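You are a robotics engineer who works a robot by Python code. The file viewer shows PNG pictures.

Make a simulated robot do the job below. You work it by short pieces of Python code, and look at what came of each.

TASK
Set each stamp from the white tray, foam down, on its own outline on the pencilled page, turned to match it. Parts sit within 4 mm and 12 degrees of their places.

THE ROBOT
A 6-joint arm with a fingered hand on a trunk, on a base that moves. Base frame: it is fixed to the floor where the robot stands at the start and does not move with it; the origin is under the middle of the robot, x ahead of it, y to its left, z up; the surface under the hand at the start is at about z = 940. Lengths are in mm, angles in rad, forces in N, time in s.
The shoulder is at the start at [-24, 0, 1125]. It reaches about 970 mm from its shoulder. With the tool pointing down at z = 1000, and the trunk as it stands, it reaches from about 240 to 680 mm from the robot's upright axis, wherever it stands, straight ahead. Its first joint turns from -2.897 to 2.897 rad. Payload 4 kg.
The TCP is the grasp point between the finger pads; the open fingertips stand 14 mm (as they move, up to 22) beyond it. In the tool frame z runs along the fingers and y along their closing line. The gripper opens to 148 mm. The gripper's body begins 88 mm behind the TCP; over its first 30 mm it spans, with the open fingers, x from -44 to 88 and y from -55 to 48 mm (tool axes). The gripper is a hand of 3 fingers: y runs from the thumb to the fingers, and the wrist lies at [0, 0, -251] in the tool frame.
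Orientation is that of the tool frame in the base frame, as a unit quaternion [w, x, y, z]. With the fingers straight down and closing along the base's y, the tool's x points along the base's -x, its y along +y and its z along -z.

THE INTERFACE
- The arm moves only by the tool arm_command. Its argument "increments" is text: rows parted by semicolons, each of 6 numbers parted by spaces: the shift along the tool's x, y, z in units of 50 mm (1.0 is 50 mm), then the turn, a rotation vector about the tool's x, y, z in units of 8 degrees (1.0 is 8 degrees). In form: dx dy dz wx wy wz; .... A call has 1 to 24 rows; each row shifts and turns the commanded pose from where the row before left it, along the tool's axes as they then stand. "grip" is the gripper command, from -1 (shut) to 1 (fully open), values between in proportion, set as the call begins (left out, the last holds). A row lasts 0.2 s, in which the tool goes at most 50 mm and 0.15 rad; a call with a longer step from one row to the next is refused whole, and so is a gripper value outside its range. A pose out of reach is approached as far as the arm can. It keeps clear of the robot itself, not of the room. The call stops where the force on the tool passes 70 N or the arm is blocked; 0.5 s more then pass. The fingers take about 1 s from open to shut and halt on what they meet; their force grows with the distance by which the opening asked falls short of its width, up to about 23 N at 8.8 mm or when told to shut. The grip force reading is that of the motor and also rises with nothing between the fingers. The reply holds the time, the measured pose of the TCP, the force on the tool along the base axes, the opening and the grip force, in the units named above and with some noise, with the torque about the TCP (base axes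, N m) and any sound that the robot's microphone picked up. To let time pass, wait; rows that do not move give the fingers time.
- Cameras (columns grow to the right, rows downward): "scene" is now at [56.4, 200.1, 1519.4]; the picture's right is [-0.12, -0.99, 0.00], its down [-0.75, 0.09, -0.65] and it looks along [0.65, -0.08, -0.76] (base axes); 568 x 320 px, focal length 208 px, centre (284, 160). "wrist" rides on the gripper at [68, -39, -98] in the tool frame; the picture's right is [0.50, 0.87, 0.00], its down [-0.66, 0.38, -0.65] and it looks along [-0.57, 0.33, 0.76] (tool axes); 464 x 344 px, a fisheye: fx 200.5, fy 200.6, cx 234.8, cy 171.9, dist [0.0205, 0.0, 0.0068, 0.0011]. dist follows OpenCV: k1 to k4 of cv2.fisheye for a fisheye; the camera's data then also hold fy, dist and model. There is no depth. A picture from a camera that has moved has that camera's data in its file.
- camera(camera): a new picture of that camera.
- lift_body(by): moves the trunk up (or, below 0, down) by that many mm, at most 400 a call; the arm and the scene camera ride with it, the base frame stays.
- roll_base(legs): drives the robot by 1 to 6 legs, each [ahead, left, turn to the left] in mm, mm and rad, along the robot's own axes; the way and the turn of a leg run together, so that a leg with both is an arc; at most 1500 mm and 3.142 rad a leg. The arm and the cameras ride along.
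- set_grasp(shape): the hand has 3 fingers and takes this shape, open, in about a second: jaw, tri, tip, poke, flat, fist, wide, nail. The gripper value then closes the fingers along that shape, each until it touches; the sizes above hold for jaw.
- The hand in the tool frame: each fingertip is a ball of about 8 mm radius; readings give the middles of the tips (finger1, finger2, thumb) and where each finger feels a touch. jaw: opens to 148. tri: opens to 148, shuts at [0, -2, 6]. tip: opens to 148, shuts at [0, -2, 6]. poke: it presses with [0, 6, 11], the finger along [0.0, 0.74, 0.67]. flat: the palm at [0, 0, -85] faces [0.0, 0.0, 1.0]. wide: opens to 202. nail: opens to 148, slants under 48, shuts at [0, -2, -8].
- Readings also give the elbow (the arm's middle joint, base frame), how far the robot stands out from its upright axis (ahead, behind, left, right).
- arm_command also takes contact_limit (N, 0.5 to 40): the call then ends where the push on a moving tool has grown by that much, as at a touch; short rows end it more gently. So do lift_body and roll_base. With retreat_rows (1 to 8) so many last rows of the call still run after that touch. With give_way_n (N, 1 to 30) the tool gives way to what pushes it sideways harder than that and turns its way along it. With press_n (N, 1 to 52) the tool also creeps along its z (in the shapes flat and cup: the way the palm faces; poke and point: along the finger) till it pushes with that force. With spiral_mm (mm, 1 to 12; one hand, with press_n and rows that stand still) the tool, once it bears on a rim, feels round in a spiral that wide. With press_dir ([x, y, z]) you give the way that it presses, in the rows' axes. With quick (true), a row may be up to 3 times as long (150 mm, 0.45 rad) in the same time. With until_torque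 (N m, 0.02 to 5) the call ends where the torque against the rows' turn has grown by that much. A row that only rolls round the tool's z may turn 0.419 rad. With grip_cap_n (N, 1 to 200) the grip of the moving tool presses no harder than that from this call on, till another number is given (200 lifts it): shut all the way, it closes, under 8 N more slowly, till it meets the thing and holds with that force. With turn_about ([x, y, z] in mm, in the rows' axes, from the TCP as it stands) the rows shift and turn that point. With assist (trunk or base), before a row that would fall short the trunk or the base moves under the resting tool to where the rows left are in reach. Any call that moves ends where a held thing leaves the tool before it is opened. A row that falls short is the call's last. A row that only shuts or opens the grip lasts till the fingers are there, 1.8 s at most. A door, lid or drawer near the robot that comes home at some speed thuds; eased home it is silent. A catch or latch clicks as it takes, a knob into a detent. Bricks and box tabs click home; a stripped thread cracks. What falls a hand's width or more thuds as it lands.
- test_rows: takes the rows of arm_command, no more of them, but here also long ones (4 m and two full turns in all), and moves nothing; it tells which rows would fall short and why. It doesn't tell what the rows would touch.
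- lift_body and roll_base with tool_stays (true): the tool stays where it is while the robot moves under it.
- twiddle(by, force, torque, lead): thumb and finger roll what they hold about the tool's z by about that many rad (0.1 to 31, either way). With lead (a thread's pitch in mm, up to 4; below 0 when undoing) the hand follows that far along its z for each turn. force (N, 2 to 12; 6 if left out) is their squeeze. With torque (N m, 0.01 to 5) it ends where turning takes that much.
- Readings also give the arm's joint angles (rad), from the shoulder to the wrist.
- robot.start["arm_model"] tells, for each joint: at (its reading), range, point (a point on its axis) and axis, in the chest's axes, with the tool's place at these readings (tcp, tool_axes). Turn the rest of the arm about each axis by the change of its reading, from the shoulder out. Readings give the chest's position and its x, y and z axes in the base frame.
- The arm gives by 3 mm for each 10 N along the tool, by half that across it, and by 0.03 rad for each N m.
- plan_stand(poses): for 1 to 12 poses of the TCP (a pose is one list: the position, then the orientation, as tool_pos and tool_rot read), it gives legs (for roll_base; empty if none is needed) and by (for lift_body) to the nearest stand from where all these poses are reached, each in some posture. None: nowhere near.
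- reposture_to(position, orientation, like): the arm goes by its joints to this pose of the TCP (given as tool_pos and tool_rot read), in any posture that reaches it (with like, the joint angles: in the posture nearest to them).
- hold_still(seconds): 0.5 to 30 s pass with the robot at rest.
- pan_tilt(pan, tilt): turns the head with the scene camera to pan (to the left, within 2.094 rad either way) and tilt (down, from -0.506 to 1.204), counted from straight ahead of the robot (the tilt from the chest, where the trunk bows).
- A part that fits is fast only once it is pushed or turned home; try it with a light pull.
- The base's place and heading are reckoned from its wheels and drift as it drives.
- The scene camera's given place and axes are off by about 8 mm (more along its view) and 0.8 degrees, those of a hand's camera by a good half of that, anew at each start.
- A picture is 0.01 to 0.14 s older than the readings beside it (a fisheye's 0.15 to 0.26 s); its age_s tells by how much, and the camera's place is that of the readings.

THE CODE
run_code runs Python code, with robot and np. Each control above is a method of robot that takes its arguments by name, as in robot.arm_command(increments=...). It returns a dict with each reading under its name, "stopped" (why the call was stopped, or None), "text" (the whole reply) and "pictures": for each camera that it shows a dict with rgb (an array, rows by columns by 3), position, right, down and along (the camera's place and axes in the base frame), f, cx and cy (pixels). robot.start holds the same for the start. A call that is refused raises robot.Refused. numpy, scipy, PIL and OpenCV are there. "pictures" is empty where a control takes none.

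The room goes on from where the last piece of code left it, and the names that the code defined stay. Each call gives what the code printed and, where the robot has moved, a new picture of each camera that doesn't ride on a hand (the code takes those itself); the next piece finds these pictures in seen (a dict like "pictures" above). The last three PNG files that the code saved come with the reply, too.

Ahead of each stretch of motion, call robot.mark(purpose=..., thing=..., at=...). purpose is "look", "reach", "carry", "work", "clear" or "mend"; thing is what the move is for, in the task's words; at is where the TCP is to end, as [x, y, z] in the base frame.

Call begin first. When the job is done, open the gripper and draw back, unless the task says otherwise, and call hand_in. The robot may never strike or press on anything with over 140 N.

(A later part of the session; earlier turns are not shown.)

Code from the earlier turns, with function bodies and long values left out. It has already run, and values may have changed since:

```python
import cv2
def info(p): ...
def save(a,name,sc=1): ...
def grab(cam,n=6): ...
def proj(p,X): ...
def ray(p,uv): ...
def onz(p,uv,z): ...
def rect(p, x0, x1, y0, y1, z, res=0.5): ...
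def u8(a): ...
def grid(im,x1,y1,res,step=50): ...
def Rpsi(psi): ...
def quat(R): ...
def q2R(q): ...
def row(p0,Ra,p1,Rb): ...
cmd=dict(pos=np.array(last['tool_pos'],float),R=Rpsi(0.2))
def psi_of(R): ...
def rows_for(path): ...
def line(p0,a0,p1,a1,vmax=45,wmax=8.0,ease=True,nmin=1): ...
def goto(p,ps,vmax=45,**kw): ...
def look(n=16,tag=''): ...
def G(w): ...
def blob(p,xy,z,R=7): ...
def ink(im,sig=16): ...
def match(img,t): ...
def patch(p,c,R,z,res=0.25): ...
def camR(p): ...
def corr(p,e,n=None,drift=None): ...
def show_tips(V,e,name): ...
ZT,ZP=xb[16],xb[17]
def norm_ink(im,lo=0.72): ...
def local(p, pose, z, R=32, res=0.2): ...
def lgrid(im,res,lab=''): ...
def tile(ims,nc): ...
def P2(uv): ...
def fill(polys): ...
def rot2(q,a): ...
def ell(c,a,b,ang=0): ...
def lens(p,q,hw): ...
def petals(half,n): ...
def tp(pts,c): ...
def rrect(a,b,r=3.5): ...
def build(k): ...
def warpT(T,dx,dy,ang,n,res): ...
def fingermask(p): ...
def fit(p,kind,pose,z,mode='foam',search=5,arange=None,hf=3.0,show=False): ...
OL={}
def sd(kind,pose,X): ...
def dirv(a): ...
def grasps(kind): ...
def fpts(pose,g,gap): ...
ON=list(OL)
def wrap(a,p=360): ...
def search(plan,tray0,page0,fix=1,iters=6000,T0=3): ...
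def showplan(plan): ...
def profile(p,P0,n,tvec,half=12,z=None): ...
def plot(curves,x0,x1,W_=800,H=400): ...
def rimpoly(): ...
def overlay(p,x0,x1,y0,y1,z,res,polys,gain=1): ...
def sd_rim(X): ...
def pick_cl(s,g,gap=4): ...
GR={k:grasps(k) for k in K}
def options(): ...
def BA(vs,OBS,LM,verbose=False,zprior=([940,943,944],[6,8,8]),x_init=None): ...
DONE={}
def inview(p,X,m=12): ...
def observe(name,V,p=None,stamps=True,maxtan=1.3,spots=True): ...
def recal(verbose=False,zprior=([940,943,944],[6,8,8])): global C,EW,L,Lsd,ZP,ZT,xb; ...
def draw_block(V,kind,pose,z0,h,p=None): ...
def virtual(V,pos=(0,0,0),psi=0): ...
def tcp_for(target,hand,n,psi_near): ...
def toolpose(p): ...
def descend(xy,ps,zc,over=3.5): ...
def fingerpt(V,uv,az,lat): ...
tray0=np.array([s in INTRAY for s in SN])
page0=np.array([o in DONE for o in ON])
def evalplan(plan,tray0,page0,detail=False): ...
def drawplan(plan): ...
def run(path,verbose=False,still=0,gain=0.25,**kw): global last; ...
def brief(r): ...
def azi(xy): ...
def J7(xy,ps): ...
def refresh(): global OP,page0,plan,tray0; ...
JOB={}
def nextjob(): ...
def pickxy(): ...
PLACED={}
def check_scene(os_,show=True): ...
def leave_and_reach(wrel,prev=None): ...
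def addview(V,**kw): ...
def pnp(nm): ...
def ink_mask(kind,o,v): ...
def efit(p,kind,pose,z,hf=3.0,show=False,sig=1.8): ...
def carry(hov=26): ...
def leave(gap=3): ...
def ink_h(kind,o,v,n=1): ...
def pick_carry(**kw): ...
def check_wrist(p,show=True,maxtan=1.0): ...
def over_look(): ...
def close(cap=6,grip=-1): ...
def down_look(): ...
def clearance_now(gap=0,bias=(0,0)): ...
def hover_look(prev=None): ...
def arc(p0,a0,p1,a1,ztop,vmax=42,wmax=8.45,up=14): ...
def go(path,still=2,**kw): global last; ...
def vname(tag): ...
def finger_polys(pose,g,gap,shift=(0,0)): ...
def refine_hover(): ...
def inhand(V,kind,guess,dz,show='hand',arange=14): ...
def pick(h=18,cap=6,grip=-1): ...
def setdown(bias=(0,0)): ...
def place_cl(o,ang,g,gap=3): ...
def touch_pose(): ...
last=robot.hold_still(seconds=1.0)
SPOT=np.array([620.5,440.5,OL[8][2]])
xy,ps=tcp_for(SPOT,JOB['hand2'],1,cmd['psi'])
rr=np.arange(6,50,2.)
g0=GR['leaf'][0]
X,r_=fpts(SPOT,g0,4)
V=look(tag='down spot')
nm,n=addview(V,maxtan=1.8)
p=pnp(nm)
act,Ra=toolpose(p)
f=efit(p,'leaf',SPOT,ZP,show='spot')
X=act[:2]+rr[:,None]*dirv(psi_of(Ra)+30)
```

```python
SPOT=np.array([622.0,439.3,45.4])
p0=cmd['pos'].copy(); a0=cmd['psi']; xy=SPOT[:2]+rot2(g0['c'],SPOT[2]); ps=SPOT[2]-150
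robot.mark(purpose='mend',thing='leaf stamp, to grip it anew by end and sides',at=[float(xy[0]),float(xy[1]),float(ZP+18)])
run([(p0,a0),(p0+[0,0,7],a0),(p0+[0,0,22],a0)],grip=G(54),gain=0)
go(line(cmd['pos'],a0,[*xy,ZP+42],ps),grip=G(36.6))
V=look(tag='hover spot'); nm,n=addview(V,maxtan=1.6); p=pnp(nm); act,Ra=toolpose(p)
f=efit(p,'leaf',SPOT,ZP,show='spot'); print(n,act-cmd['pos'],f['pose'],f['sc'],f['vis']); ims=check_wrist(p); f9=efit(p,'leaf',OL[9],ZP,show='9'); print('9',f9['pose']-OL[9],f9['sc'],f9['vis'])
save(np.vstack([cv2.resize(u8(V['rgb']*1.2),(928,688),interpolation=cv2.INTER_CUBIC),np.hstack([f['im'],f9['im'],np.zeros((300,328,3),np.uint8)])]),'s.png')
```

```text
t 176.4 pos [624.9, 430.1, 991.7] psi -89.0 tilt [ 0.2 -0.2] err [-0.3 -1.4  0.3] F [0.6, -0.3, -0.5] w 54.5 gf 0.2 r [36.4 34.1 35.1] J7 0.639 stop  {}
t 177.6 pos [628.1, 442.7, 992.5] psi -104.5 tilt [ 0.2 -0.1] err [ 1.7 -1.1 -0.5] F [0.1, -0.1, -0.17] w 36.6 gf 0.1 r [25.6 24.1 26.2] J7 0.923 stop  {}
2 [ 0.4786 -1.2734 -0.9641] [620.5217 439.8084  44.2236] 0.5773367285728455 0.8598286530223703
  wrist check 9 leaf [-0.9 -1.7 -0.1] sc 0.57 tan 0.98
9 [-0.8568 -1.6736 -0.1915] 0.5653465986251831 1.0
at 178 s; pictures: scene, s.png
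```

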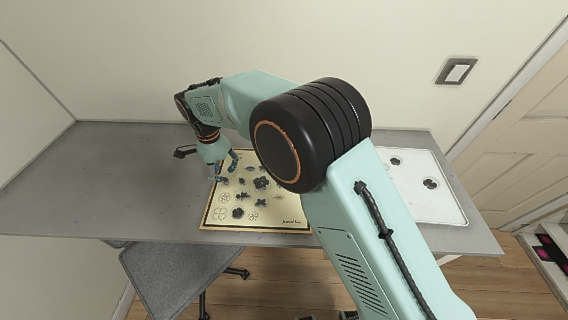

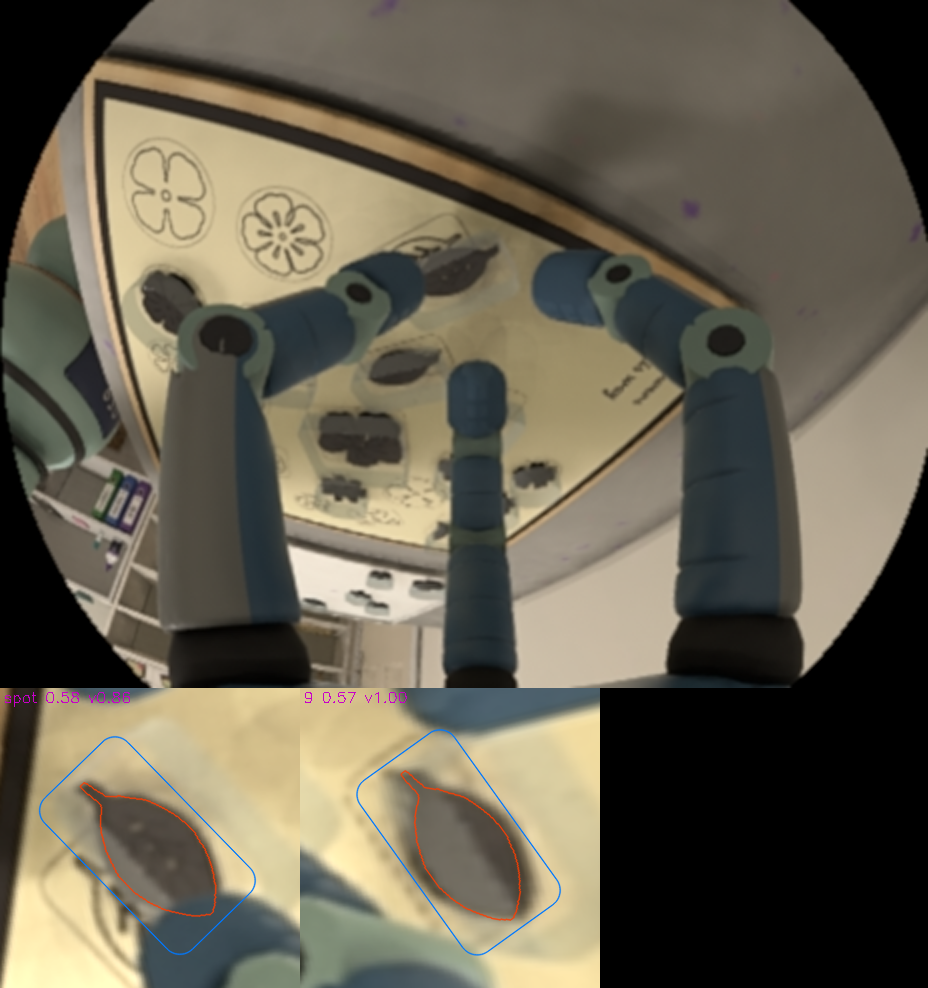

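```python
SPOT=f['pose'].copy(); xy=SPOT[:2]+rot2(g0['c'],SPOT[2]); ps=SPOT[2]-150; p0=cmd['pos'].copy(); a0=cmd['psi']
r=run([([*(p0[:2]+(xy-p0[:2])*u),p0[2]+(ZP+18.2-p0[2])*w],a0+(ps-a0)*u) for u,w in [(.6,.15),(1,.4),(1,.65),(1,.87),(1,1)]],contact_limit=3,gain=0)
assert not r['stopped']
r=run([(cmd['pos'].copy(),cmd['psi'])],still=2,grip=-1,grip_cap_n=6,gain=0)
V=look(tag='regripped'); nm,n=addview(V,maxtan=1.6); p=pnp(nm); act,Ra=toolpose(p); dz=0.5*(act[2]+r['tool_pos'][2])-ZP-0.5
f=inhand(V,'leaf',(*rot2(SPOT[:2]-act[:2],-ps),150),dz); JOB.update(g=g0,hand=f['pose'],dz=dz); print(dz,f['pose'],f['sc'],f['vis'],touch_pose())
save(np.vstack([cv2.resize(u8(V['rgb'][60:260,130:350]*1.15),(880,800),interpolation=cv2.INTER_CUBIC),np.hstack([f['im'],np.zeros((300,580,3),np.uint8)])]),'x.png')
```

```text
t 179.2 pos [624.7, 443.2, 968.9] psi -105.8 tilt [ 0.1 -0.2] err [-0.3 -1.  -0.3] F [-0.2, 0.3, -0.3] w 34.6 gf 0.1 r [26.1 26.7 26. ] J7 0.951 stop  {}
t 180.4 pos [624.8, 443.1, 969.0] psi -105.8 tilt [ 0.2 -0. ] err [-0.2 -1.1 -0.2] F [0.02, 0.0, -0.08] w 20.7 gf 4.6 r [14.7 15.8 16.6] J7 0.951 stop  {'touch': [[7.5, 4.3, 4.4], [-12.4, 7.0, 5.1], [-1.0, -14.3, 5.4]]}
17.62007702418589 [ 11.4607  -4.6018 151.8499] 0.5526407957077026 0.41856600189933524 [10.5169 -5.6923]
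at 180 s; pictures: scene, x.png
```

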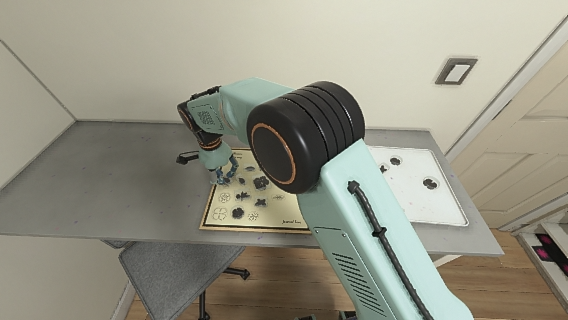

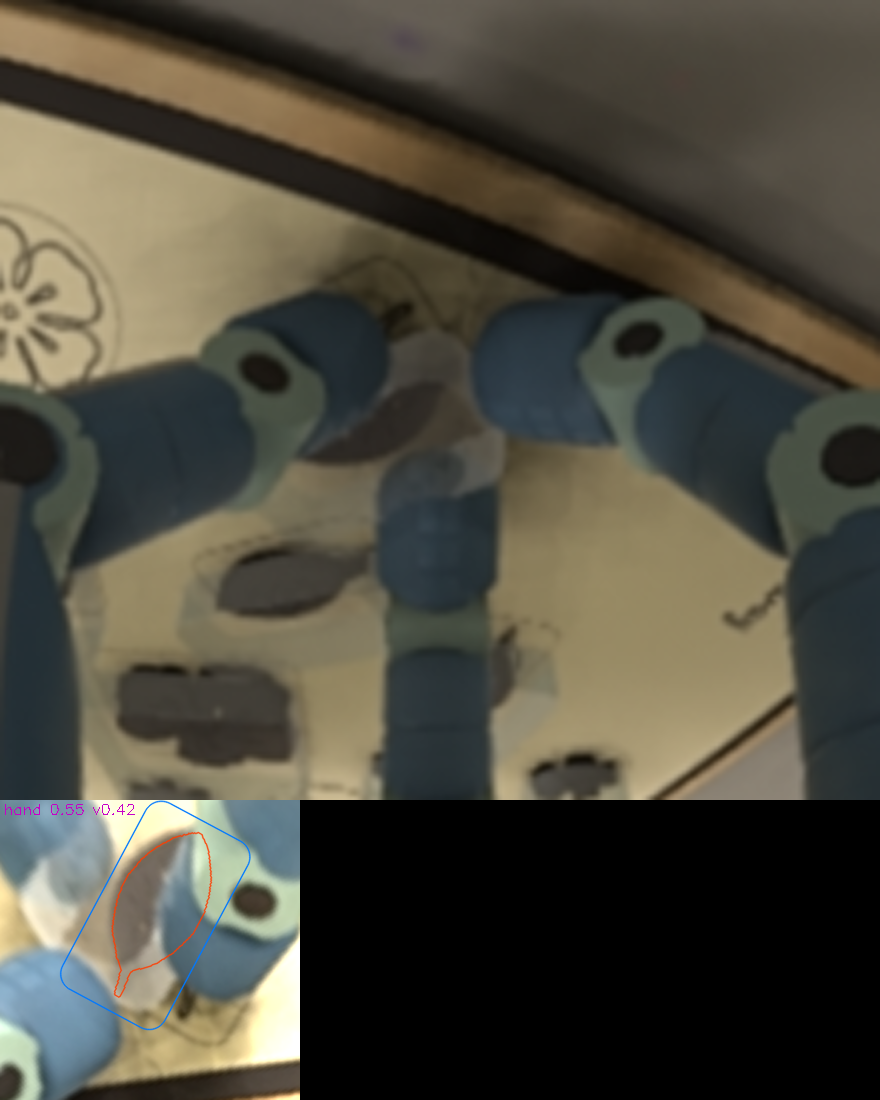

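```python
JOB['hand']=JOB['hand2']=np.array([10.9,-5.4,151.0]); clearance_now(0); clearance_now(2)
xy,ps=tcp_for(OL[8],JOB['hand'],1,cmd['psi']); p0=cmd['pos'].copy(); a0=cmd['psi']; zc=p0[2]
robot.mark(purpose='carry',thing='leaf stamp to its outline on the page',at=[float(xy[0]),float(xy[1]),float(zc)])
run([([*(p0[:2]+(xy-p0[:2])*u),zc+h],a0+(ps-a0)*u) for u,h in [(0,4),(0.25,7),(0.7,7),(1,6)]],gain=0)
r=run([([*xy,zc+h],ps) for h in (4,2,0.5,-1,-2.5,-4,-5.5)],contact_limit=2.0,gain=0)
DONE[8]='leafA'; JOB['contact']=bool(r['stopped']); ok=down_look(); print(ok,touch_pose())
```

```text
finger clearance, gap 0 ['45.1 to 9', '14.2 to 9', '44.1 to 9']
finger clearance, gap 2 ['52.6 to 9', '5.9 to 9', '46.1 to 14']
t 181.8 pos [613.7, 448.6, 974.6] psi -105.8 tilt [ 0.2 -0. ] err [-0.8 -0.6 -0.6] F [-0.2, 0.0, -0.9] w 20.7 gf 4.3 r [15.1 16.4 16.6] J7 0.972 stop  {'touch': [[7.1, 3.9, 5.6], [-12.6, 5.1, 4.5], [-1.0, -13.8, 4.7]]}
t 183.6 pos [614.3, 448.8, 965.5] psi -105.8 tilt [ 0.2 -0. ] err [-0.2 -0.4  1.8] F [-0.6, -0.1, 0.6] w 21.7 gf 4.8 r [15.5 16.6 16.6] J7 0.972 stop stopped in row 7: the force on the tool  {'touch': [[7.0, 2.6, 5.2], [-13.1, 4.9, 3.8], [-1.6, -14.4, 5.3]]}
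landmarks 1 contact z-expected -1.5 | error by foam [-1.4 -2.5 -4.9] sc 0.52 by tcp [-0.2 -0.9 -0.2]
False [11.2734 -6.9248]
at 184 s; pictures: scene, w.png
```

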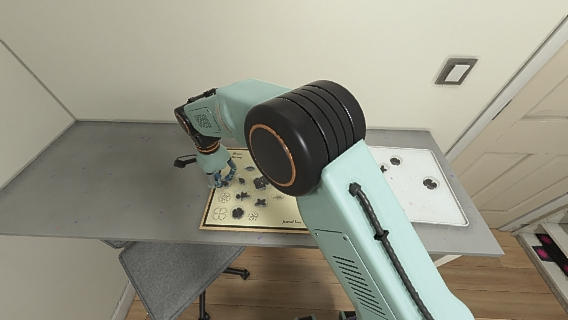

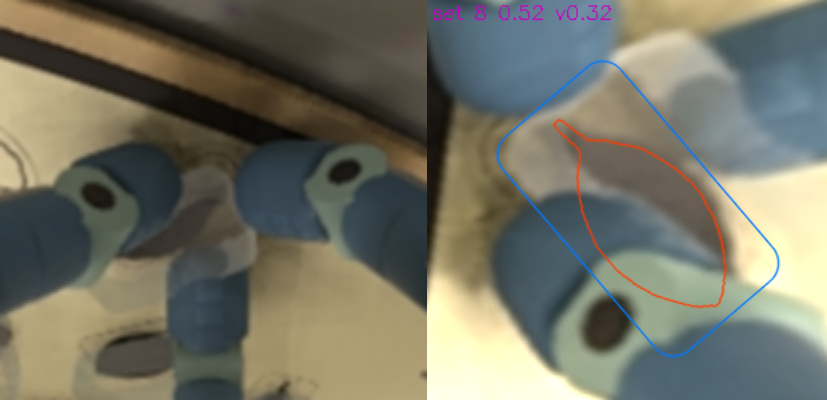

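```python
p0=cmd['pos'].copy(); a0=cmd['psi']
r=run([(p0+[0.7,0.7,0.4],a0+0.7),(p0+[1.5,1.5,0.4],a0+1.5)],still=2,gain=0)
JOB['hand']=np.array([*touch_pose(),150.0]); print(JOB['hand']); down_look()
```

```text
t 184.5 pos [615.6, 449.9, 967.7] psi -104.1 tilt [-0.  -0.2] err [-0.4 -0.8  1.8] F [0.19, -0.18, 1.05] w 19.4 gf 4.4 r [15.5 16.8 16.6] J7 0.941 stop  {'touch': [[6.8, 3.0, 4.7], [-12.8, 5.3, 5.2], [-1.4, -13.7, 4.9]]}
[ 11.4313  -6.6009 150.    ]
landmarks 1 contact z-expected -0.7 | error by foam [ 0.7 -0.8 -3.5] sc 0.51 by tcp [0.8 1.1 0.6]
at 185 s; pictures: scene, w.png
```

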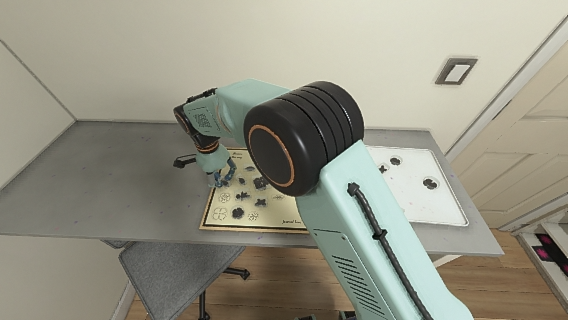

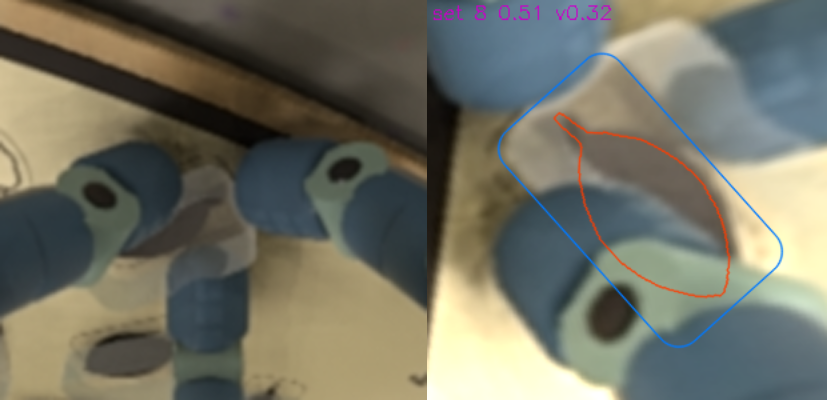

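```python
leave(gap=2); check_scene([9]);
```

```text
NEXT roseA -> 13 o 42 psi -121 turn 49 clear 11.4 6.5
t 186.2 pos [614.5, 450.4, 991.7] psi -104.1 tilt [ 0.1 -0.3] err [-1.5 -0.3  1.8] F [-0.1, 0.0, 0.5] w 33.6 gf 0.0 r [23.6 23.9 23.5] J7 0.941 stop  {}
t 190.1 pos [645.0, -164.6, 995.1] psi -120.9 tilt [-0.2 -0.1] err [-0.1 -0.7  0.9] F [0.45, -0.59, -0.57] w 47.4 gf 0.1 r [29.9 31.3 31.5] J7 0.037 stop  {}
landmarks 5 vision tcp-cmd [ 0.7 -0.8  2.1] | stamp [ 644.9 -163.9  -13.2] moved [-0.3 -0.  -0.2] sc 0.88 vis 1.00
scene check 8 leaf [ 0.6  0.3 -1. ] sc 0.94 vis 1.00
edge fit [ 644.5 -164.1  -13.5] moved [-0.6 -0.3 -0.4] 0.58
scene check 9 leaf [-0.1 -0.9 -3.5] sc 0.95 vis 1.00
at 190 s; pictures: scene, s.png
```

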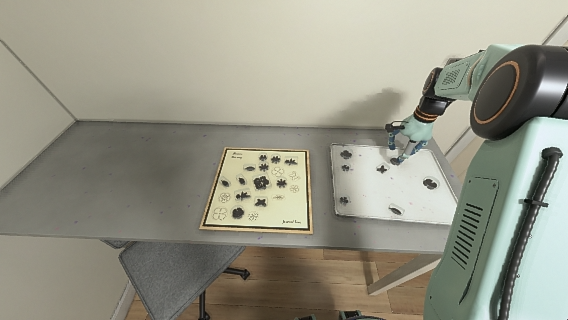

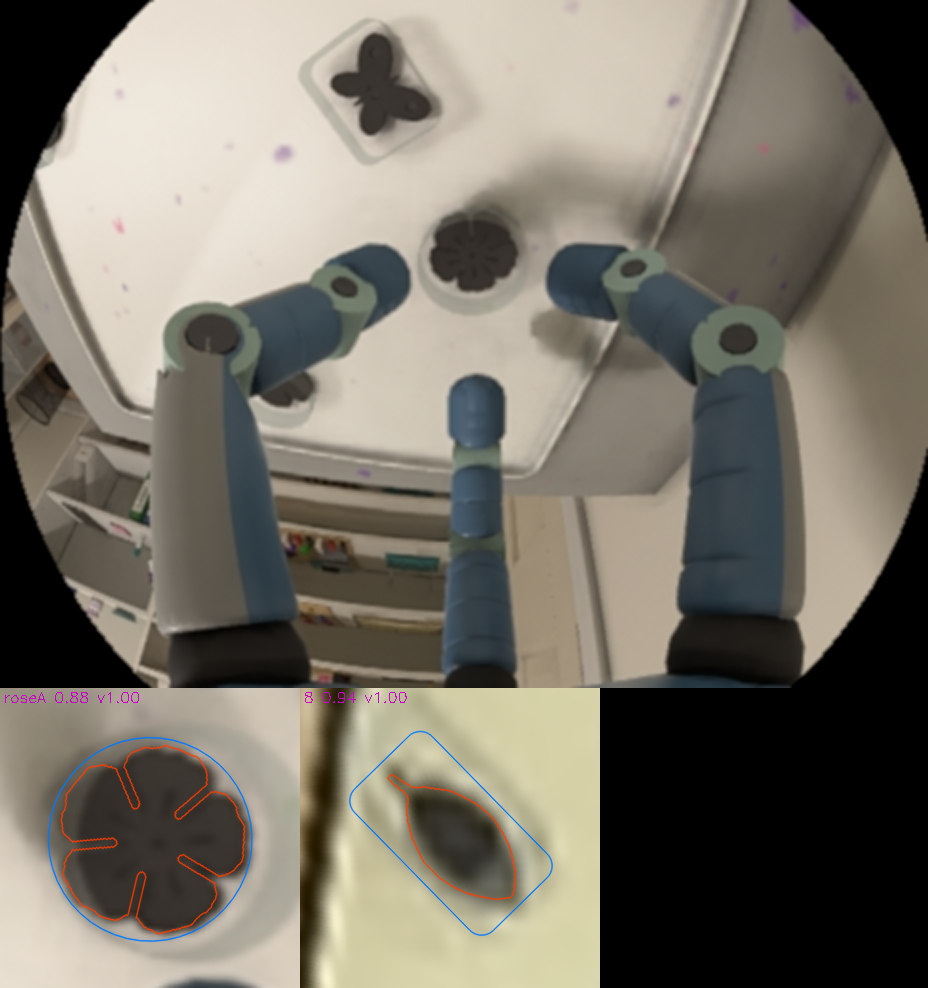

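```python
pick_carry(); clearance_now(0); clearance_now(3)
```

```text
t 191.8 pos [643.2, -162.8, 963.4] psi -120.9 tilt [-0.2 -0.1] err [-1.3  1.3  1.6] F [0.3, -0.3, 0.3] w 47.4 gf 0.1 r [29.9 31.3 31.5] J7 0.037 stop  {}
t 193.1 pos [643.2, -162.8, 963.3] psi -120.9 tilt [-0.1 -0.1] err [-1.3  1.3  1.5] F [0.09, 0.02, -0.06] w 37.2 gf 5.7 r [25.  25.2 25.9] J7 0.037 stop  {'touch': [[16.4, 9.3, 5.9], [-17.3, 9.8, 4.9], [1.4, -20.1, 5.5]]}
landmarks 3 dz 19.5 in hand [  1.8   0.3 106.8] expected [  0.4   1.1 107.6] sc 0.44 vis 0.98
t 197.6 pos [553.4, 438.2, 996.2] psi -71.0 tilt [ 0.1 -0.2] err [ 0.7 -0.1  0.4] F [-0.12, 0.3, -0.13] w 37.4 gf 5.9 r [25.  25.2 25.9] J7 0.435 stop  {'touch': [[16.8, 9.1, 6.6], [-17.2, 9.9, 4.9], [0.7, -20.4, 5.2]]}
landmarks 3 vision tcp-cmd [ 0.  -0.6  0.5] psi -0.2 | hand [  1.3  -0.  107. ] change [-0.  -0.1  0.5] sc 0.51 | outline [0.2 0.2 0.8] sc 0.49
  wrist check 18 rose [ 0.5 -0.7  0.1] sc 0.51 tan 0.68
finger clearance, gap 0 ['30.2 to 8', '7.2 to 14', '16.7 to 18']
finger clearance, gap 3 ['33.0 to 8', '6.8 to 8', '13.3 to 18']
at 198 s; pictures: scene, x.png, s.png
```

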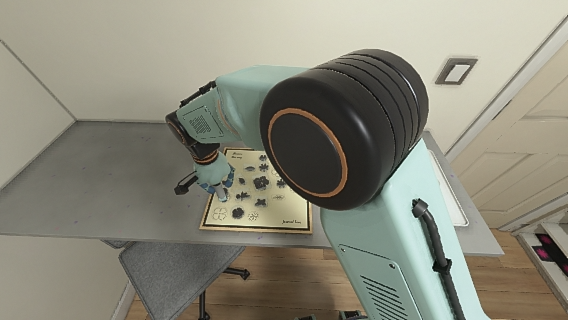

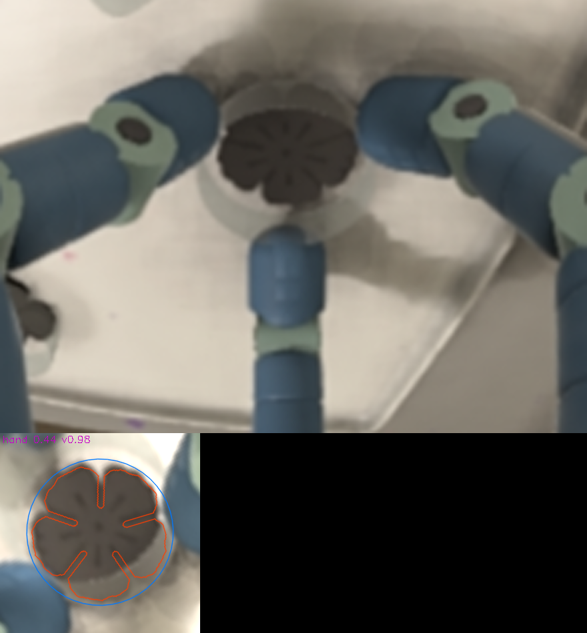

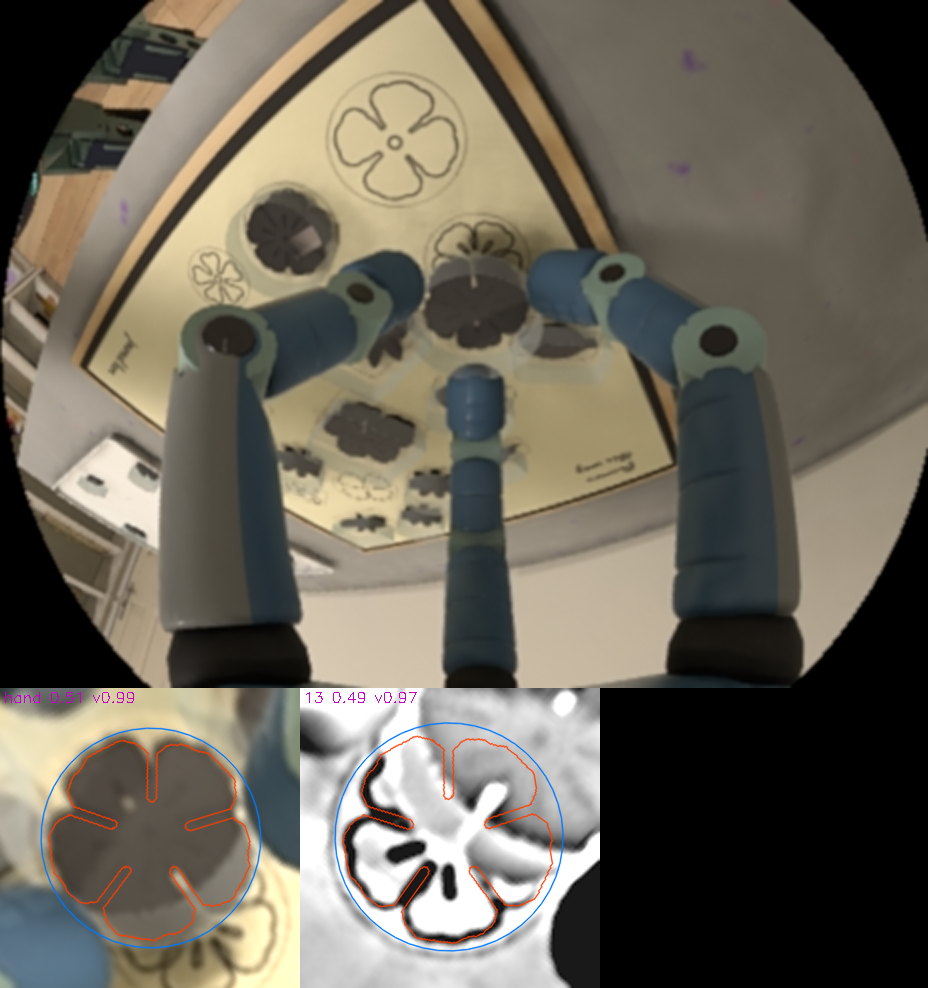

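```python
JOB['hand2']=np.array([0.9,-0.3,107])
if setdown(): leave()
```

```text
t 199.8 pos [553.0, 439.5, 969.5] psi -71.0 tilt [ 0.  -0.2] err [-0.3  1.3  4.5] F [0.0, 0.1, 1.6] w 37.0 gf 5.8 r [25.  25.9 25.8] J7 0.436 stop stopped in row 9: the force on the tool  {'touch': [[17.4, 9.2, 5.9], [-16.9, 9.7, 6.1], [0.5, -19.9, 4.8]]}
landmarks 2 contact z-expected 0.5 | error by foam [ 1.6 -0.2  1.3] sc 0.34 by tcp [0.7 0.3 0.3]
NEXT cloverA -> 17 o 27 psi -137 turn 52 clear 10.0 6.6
t 201.3 pos [553.7, 439.1, 994.8] psi -71.0 tilt [ 0.  -0.2] err [0.4 0.9 1.3] F [0.9, 0.5, 0.3] w 44.9 gf 0.1 r [29.8 28.4 30.3] J7 0.433 stop  {}
t 204.5 pos [697.0, 3.2, 994.8] psi -136.5 tilt [-0.1 -0. ] err [ 1.5 -1.   0.6] F [0.1, -0.56, 0.08] w 54.6 gf 0.0 r [34.9 34.7 34.7] J7 0.646 stop  {}
landmarks 3 vision tcp-cmd [ 2.2 -1.2  1.7] | stamp [695.2   3.7 -13.6] moved [-0.4 -0.6 -0. ] sc 0.93 vis 1.00
scene check 13 rose [1.1 0.4 2.1] sc 0.94 vis 1.00
edge fit [694.8   3.7 -13.2] moved [-0.8 -0.5  0.4] 0.57
at 205 s; pictures: scene, w.png, s.png
```

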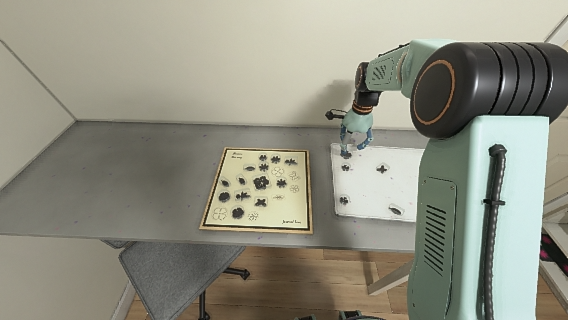

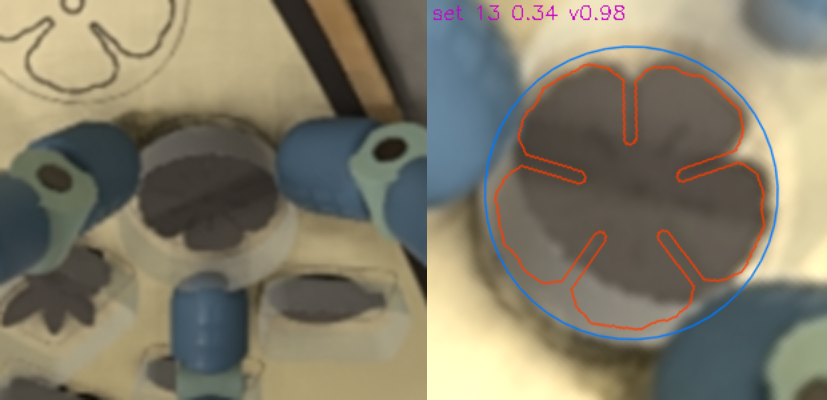

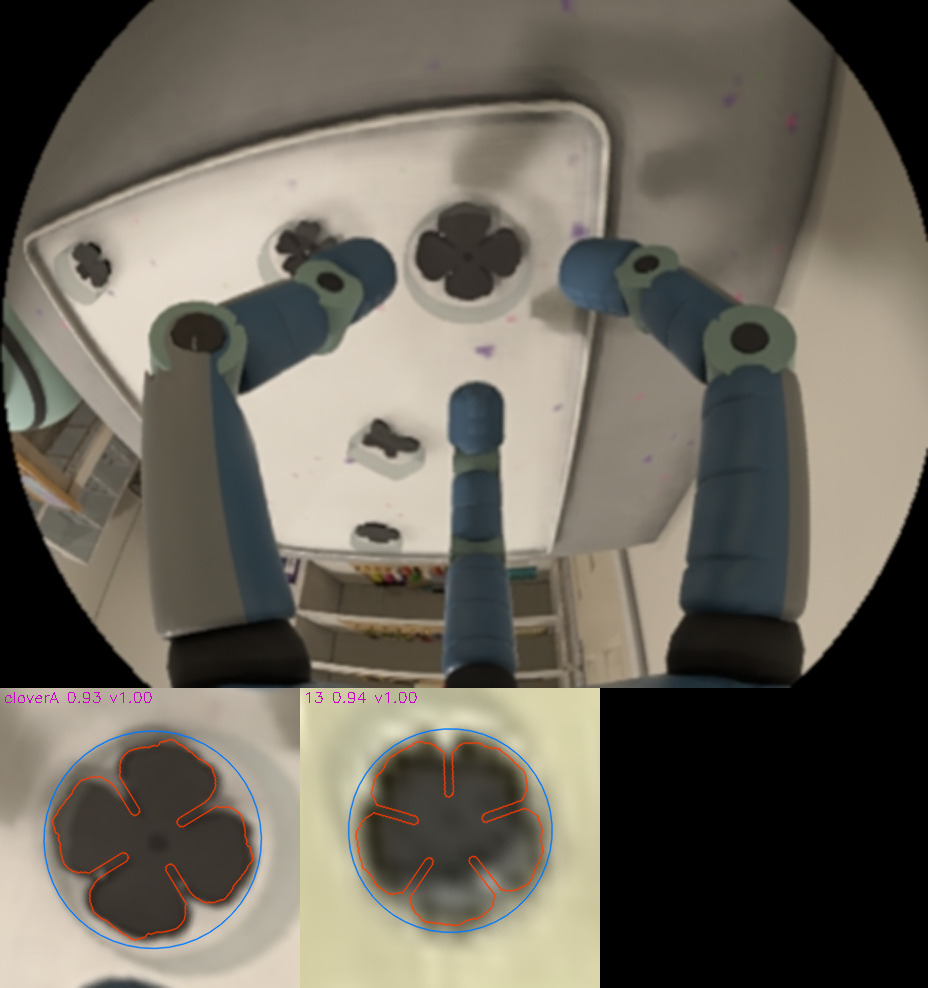

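```python
pick_carry(); clearance_now(0); clearance_now(3)
```

```text
t 206.3 pos [693.6, 4.2, 961.4] psi -136.5 tilt [0. 0.] err [-1.   0.4 -0.5] F [-0.4, -0.3, -0.4] w 54.6 gf 0.0 r [34.9 34.7 34.7] J7 0.646 stop  {}
t 207.7 pos [693.6, 4.2, 961.4] psi -136.5 tilt [0. 0.] err [-1.   0.4 -0.5] F [0.05, 0.11, 0.23] w 43.0 gf 6.3 r [27.  29.9 30.1] J7 0.646 stop  {'touch': [[19.1, 12.0, 6.4], [-21.4, 11.9, 6.0], [0.4, -24.0, 5.6]]}
landmarks 2 dz 18.2 in hand [  1.7  -0.7 121.8] expected [ -0.3   0.8 123.4] sc 0.52 vis 0.97
t 211.5 pos [502.1, 451.7, 993.9] psi -83.7 tilt [0.2 0.3] err [ 0.8  3.1 -0.6] F [-0.02, 0.77, -0.41] w 43.3 gf 5.7 r [29.4 29.9 29.1] J7 0.747 stop  {'touch': [[18.6, 12.0, 6.2], [-19.6, 12.7, 5.5], [-0.2, -24.3, 6.0]]}
landmarks 1 vision tcp-cmd [0.6 1.4 1.2] psi 0.0 | hand [  1.2  -0.8 122.6] change [-0.   0.1  0.8] sc 0.50 | outline [-0.3  0.6 -0.4] sc 0.27
  wrist check 13 rose [1.9 0.4 2. ] sc 0.43 tan 0.91
finger clearance, gap 0 ['27.9 to 13', '8.1 to 13', '29.6 to 18']
finger clearance, gap 3 ['29.5 to 13', '7.7 to 13', '31.3 to 18']
at 211 s; pictures: scene, x.png, s.png
```

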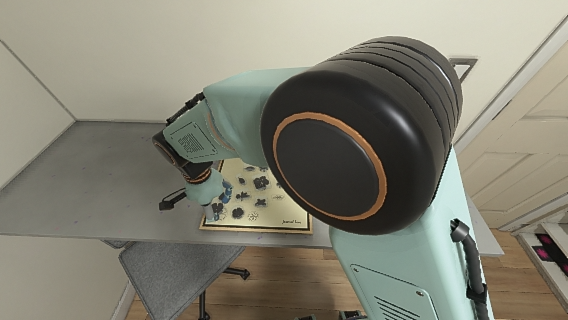

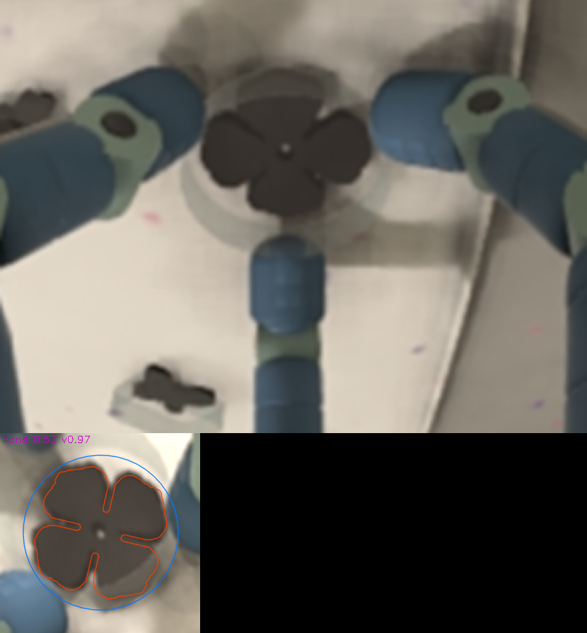

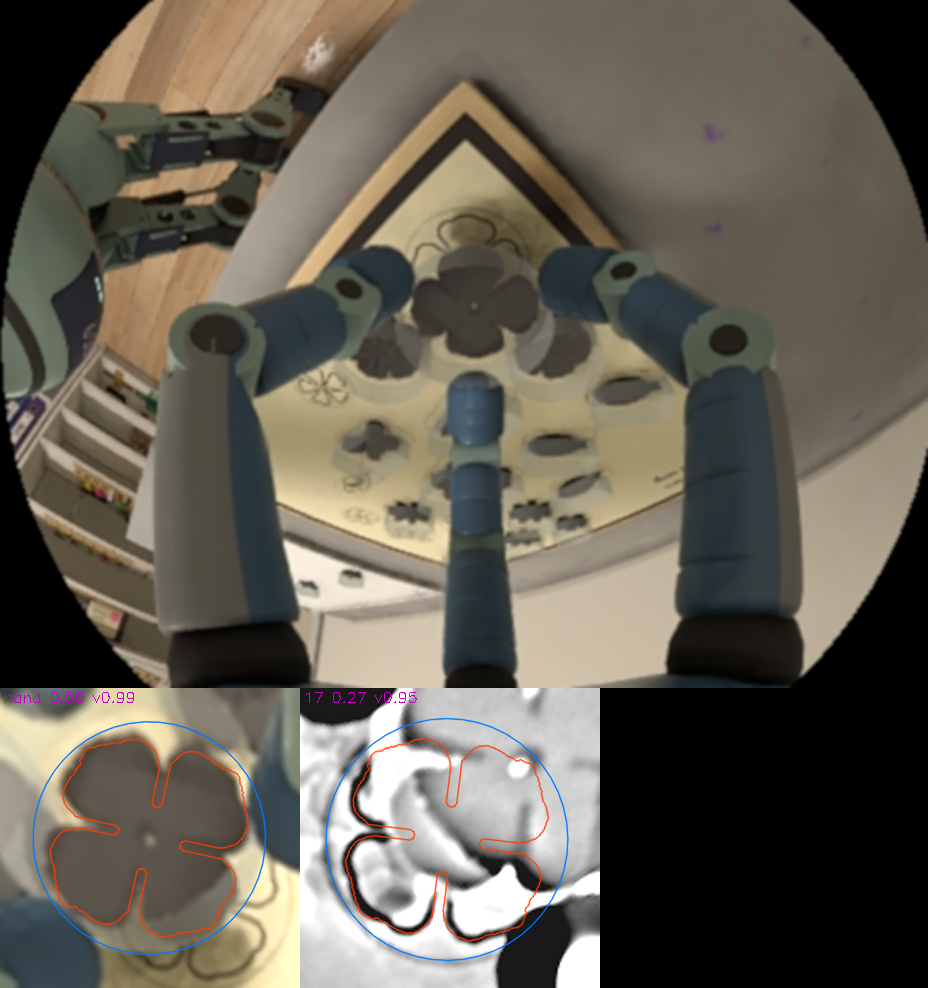

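```python
JOB['hand2']=np.array([0.8,-0.9,122.4])
if setdown(): leave()
```

```text
t 213.6 pos [500.9, 448.8, 969.9] psi -84.2 tilt [ 0.2 -0.2] err [-0.2  0.9  6.5] F [-0.8, 1.1, 1.1] w 43.6 gf 6.4 r [27.8 29.9 28.9] J7 0.763 stop stopped in row 8: the force on the tool  {'touch': [[18.8, 11.7, 5.6], [-20.5, 12.6, 5.9], [-1.0, -22.9, 5.5]]}
landmarks 1 contact z-expected 1.6 | error by foam [ 1.6 -1.5  0.2] sc 0.40 by tcp [ 0.1  0.  -0. ]
NEXT smallC -> 12 o 102 psi -133 turn -10 clear 6.8 7.9
t 215.1 pos [501.1, 447.4, 993.2] psi -84.2 tilt [ 0.2 -0.2] err [-0.  -0.5 -0.7] F [-0.3, 0.7, -0.4] w 52.4 gf 0.2 r [34.5 33.5 33.4] J7 0.757 stop  {}
t 217.7 pos [506.1, 67.8, 994.3] psi -132.9 tilt [ 0.2 -0.1] err [-1.7 -0.8  0.1] F [-0.25, -0.38, 0.0] w 40.2 gf 0.0 r [26.7 27.4 27.9] J7 0.686 stop  {}
landmarks 2 vision tcp-cmd [-0.8  0.1  0.5] | stamp [507.6  67.8  34.9] moved [-0.3 -0.7 -0.3] sc 0.93 vis 1.00
scene check 17 clover [ 0.5 -0.7  0.1] sc 0.95 vis 1.00
edge fit [507.4  67.6  34.8] moved [-0.5 -0.9 -0.3] 0.56
at 218 s; pictures: scene, w.png, s.png
```

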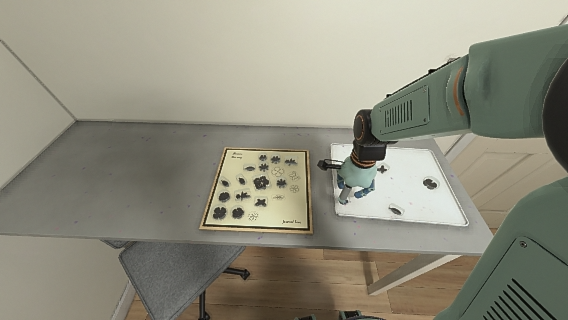

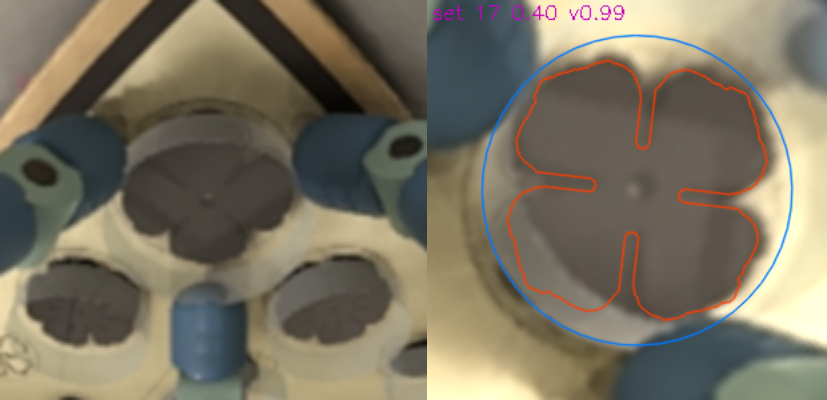

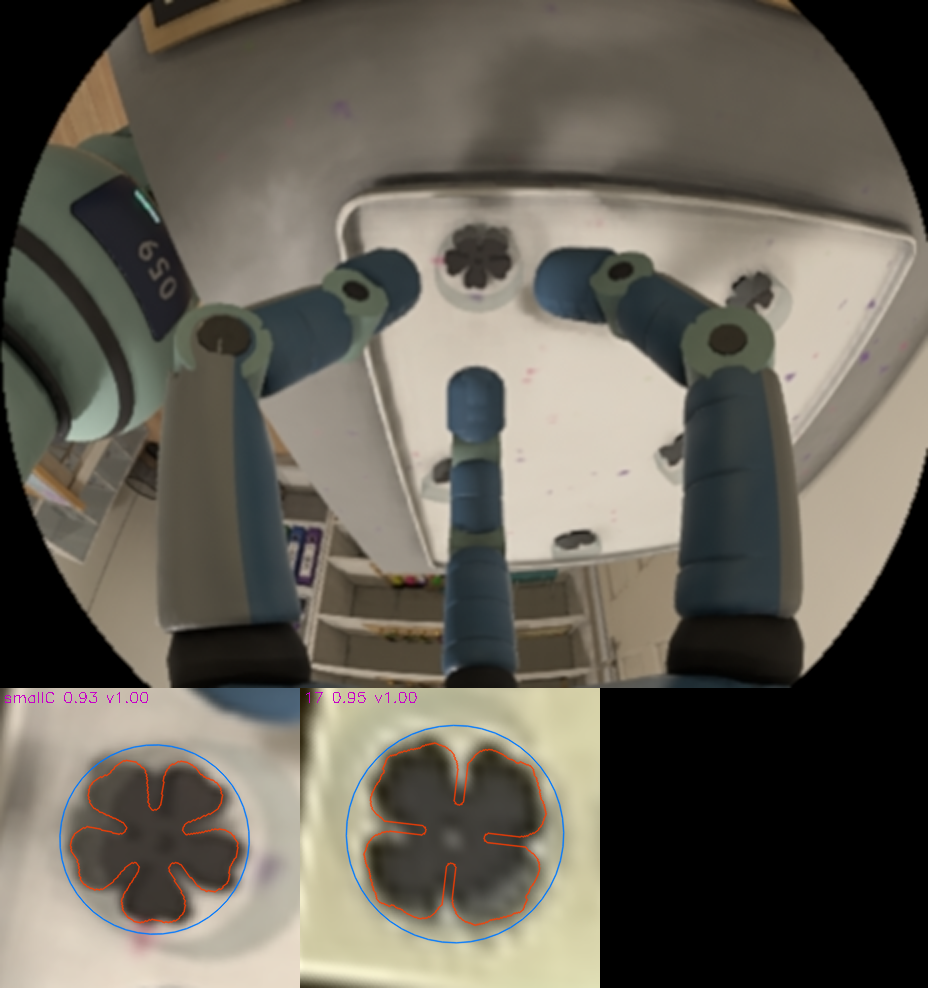

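```python
import itertools
refresh(); out=[]
for a,b in [(12,19),(19,12)]:
    for perm in itertools.permutations([('smallB',b),('flyA',7),('cloverB',6),('leafB',15)]):
        pl=[('smallC',a)]+list(perm); det=evalplan(pl,tray0,page0,True); out.append((round(evalplan(pl,tray0,page0),1),[(d[1],round(float(d[5]),1)) for d in det]))
seen_=set()
for c,d in sorted(out):
    key=tuple(sorted(d))
    if key not in seen_: seen_.add(key); print(c,d)
    if len(seen_)>9: break
for g in GR['fly']:
    c=place_cl(7,OL[7][2],g,2); print(g['type'],g['phi'],{o:round(float(c[ON.index(o)]),1) for o in (3,6,11,12)})
```

```text
61.3 [(12, 7.9), (7, -0.2), (6, -1.5), (15, 2.0), (19, 5.4)]
63.0 [(12, 7.9), (6, -1.5), (7, -0.4), (15, 2.0), (19, 5.4)]
74.8 [(19, 3.0), (12, 12.1), (7, -0.2), (6, -1.5), (15, 2.0)]
76.5 [(19, 3.0), (6, -1.5), (12, 12.1), (7, -0.4), (15, 2.0)]
77.1 [(19, 3.0), (15, 2.0), (12, 2.7), (7, -0.2), (6, -1.5)]
78.9 [(19, 3.0), (6, -1.5), (15, 2.0), (12, 2.7), (7, -0.4)]
80.8 [(19, 3.0), (7, 10.6), (6, -1.5), (12, -0.6), (15, 2.0)]
100.3 [(19, 3.0), (6, -1.5), (7, -0.4), (12, -0.6), (15, 2.0)]
side 0 {3: 22.2, 6: -12.8, 11: 10.4, 12: -12.5}
end 90 {3: 5.6, 6: 5.2, 11: -3.5, 12: 4.9}
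side 180 {3: -2.2, 6: 12.3, 11: -6.0, 12: 17.5}
end 270 {3: 10.4, 6: 0.4, 11: 0.2, 12: 1.5}
at 218 s; pictures: none, as the robot has not moved
```

```python
pick_carry(); clearance_now(0); clearance_now(3)
```

```text
t 219.5 pos [506.5, 65.8, 962.3] psi -132.9 tilt [ 0.1 -0.3] err [-0.9 -1.8  0.2] F [1.8, -0.2, 0.4] w 40.2 gf 0.0 r [26.7 27.4 27.9] J7 0.684 stop  {}
t 220.8 pos [506.4, 65.8, 962.4] psi -132.9 tilt [ 0.1 -0.3] err [-1.  -1.8  0.3] F [0.08, -0.11, 0.07] w 30.0 gf 4.5 r [22.2 21.2 21.9] J7 0.684 stop  {'touch': [[13.1, 8.4, 5.7], [-12.8, 7.4, 4.6], [-0.1, -15.9, 4.5]]}
landmarks 2 dz 17.7 in hand [  0.5   0.2 166.9] expected [ -0.5  -0.5 167.7] sc 0.42 vis 0.96
t 223.0 pos [564.0, 216.2, 994.3] psi -141.6 tilt [0.1 0. ] err [0.6 0.3 0.3] F [0.04, 0.34, -0.07] w 29.8 gf 5.9 r [21.9 21.2 21.6] J7 1.23 stop  {'touch': [[13.9, 7.7, 4.9], [-13.1, 6.6, 4.6], [0.8, -17.3, 4.8]]}
landmarks 4 vision tcp-cmd [ 1.1  0.4 -0.7] psi -0.1 | hand [  0.1  -0.2 167. ] change [ 0.1 -0.2  0.1] sc 0.51 | outline [ 0.1 -0.1  0.1] sc 0.59
  wrist check 11 daisy [0.6 0.2 0.8] sc 0.44 tan 0.24
  wrist check 3 sprig [ 0.9 -1.1  0.4] sc 0.50 tan 0.86
finger clearance, gap 0 ['7.6 to 11', '39.9 to 11', '15.8 to 11']
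finger clearance, gap 3 ['7.5 to 11', '45.0 to 11', '16.9 to 11']
at 223 s; pictures: scene, x.png, s.png
```

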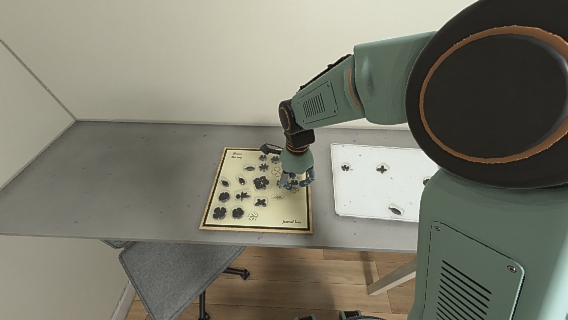

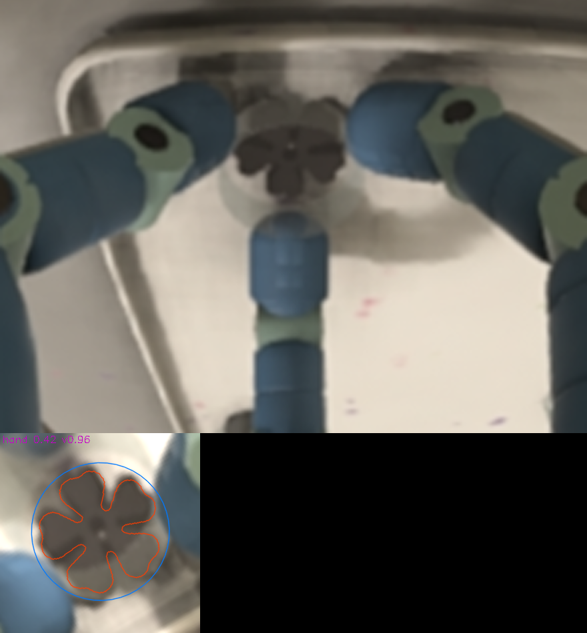

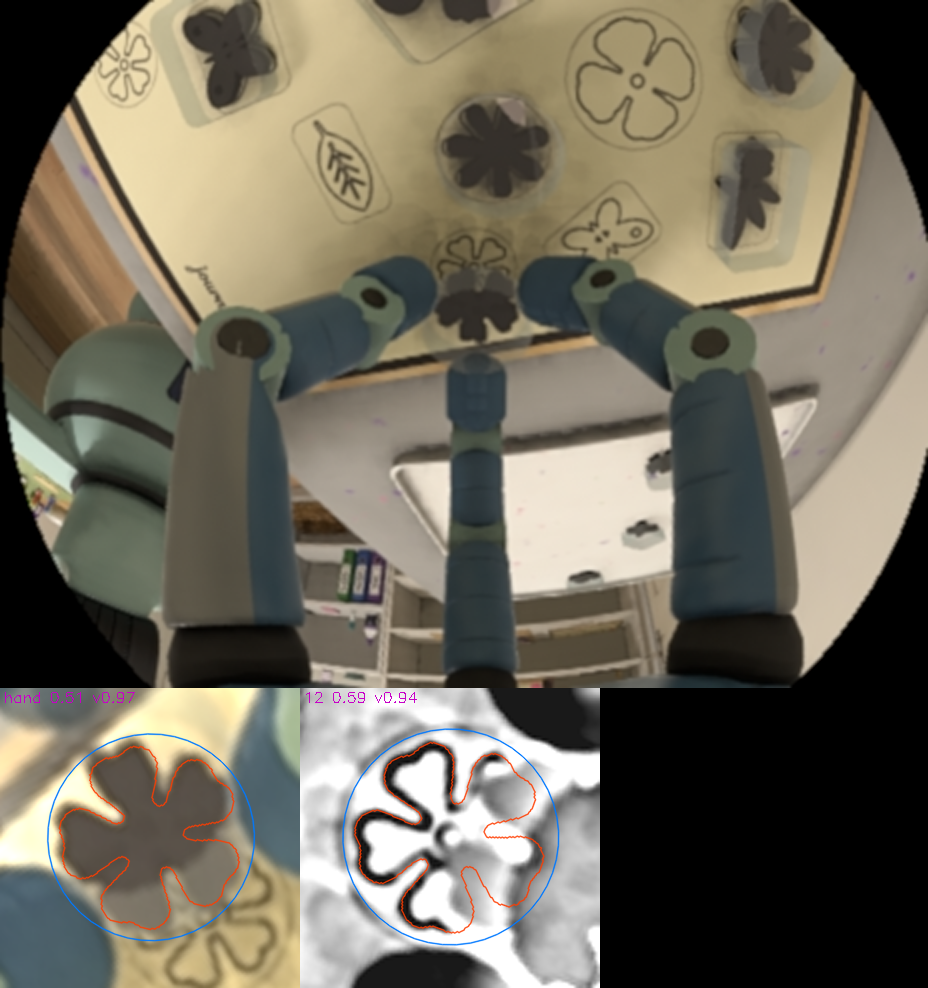

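```python
PLACED[11]=np.array([0.9,0.4,0.5]); PLACED[16]=np.array([-2.0,-0.2,1.5])
if setdown(bias=(-0.5,0.4)): leave()
```

```text
t 225.0 pos [563.3, 217.7, 968.1] psi -141.6 tilt [0.1 0. ] err [0.5 1.6 4.2] F [-0.5, 0.3, 0.4] w 29.7 gf 6.0 r [21.3 21.2 21.6] J7 1.232 stop stopped in row 8: the force on the tool  {'touch': [[14.9, 6.4, 5.4], [-12.5, 7.0, 4.9], [1.3, -17.0, 5.9]]}
landmarks 3 contact z-expected -0.6 | error by foam [-0.4  0.6  1.4] sc 0.35 by tcp [-0.6  0.4  0. ]
NEXT smallB -> 19 o 27 psi -136 turn 9 clear 23.6 5.8
t 226.5 pos [562.4, 217.1, 991.5] psi -141.6 tilt [0.1 0. ] err [-0.4  1.  -0.6] F [0.7, 1.0, -0.2] w 37.4 gf 0.1 r [26.  26.1 25.4] J7 1.23 stop  {}
t 228.3 pos [633.8, 27.1, 995.8] psi -135.7 tilt [-0.   0.1] err [-0.1  2.2  1.6] F [0.26, -0.47, -0.11] w 39.5 gf 0.0 r [27.3 27.8 27.5] J7 0.653 stop  {}
landmarks 8 vision tcp-cmd [0.3 1.3 0.2] | stamp [633.5  24.8 -13.8] moved [-0.5 -0.1 -1.1] sc 0.92 vis 1.00
scene check 12 small [0.4 1.  1.2] sc 0.93 vis 1.00
edge fit [633.1  24.7 -13. ] moved [-0.9 -0.2 -0.2] 0.57
at 228 s; pictures: scene, w.png, s.png
```

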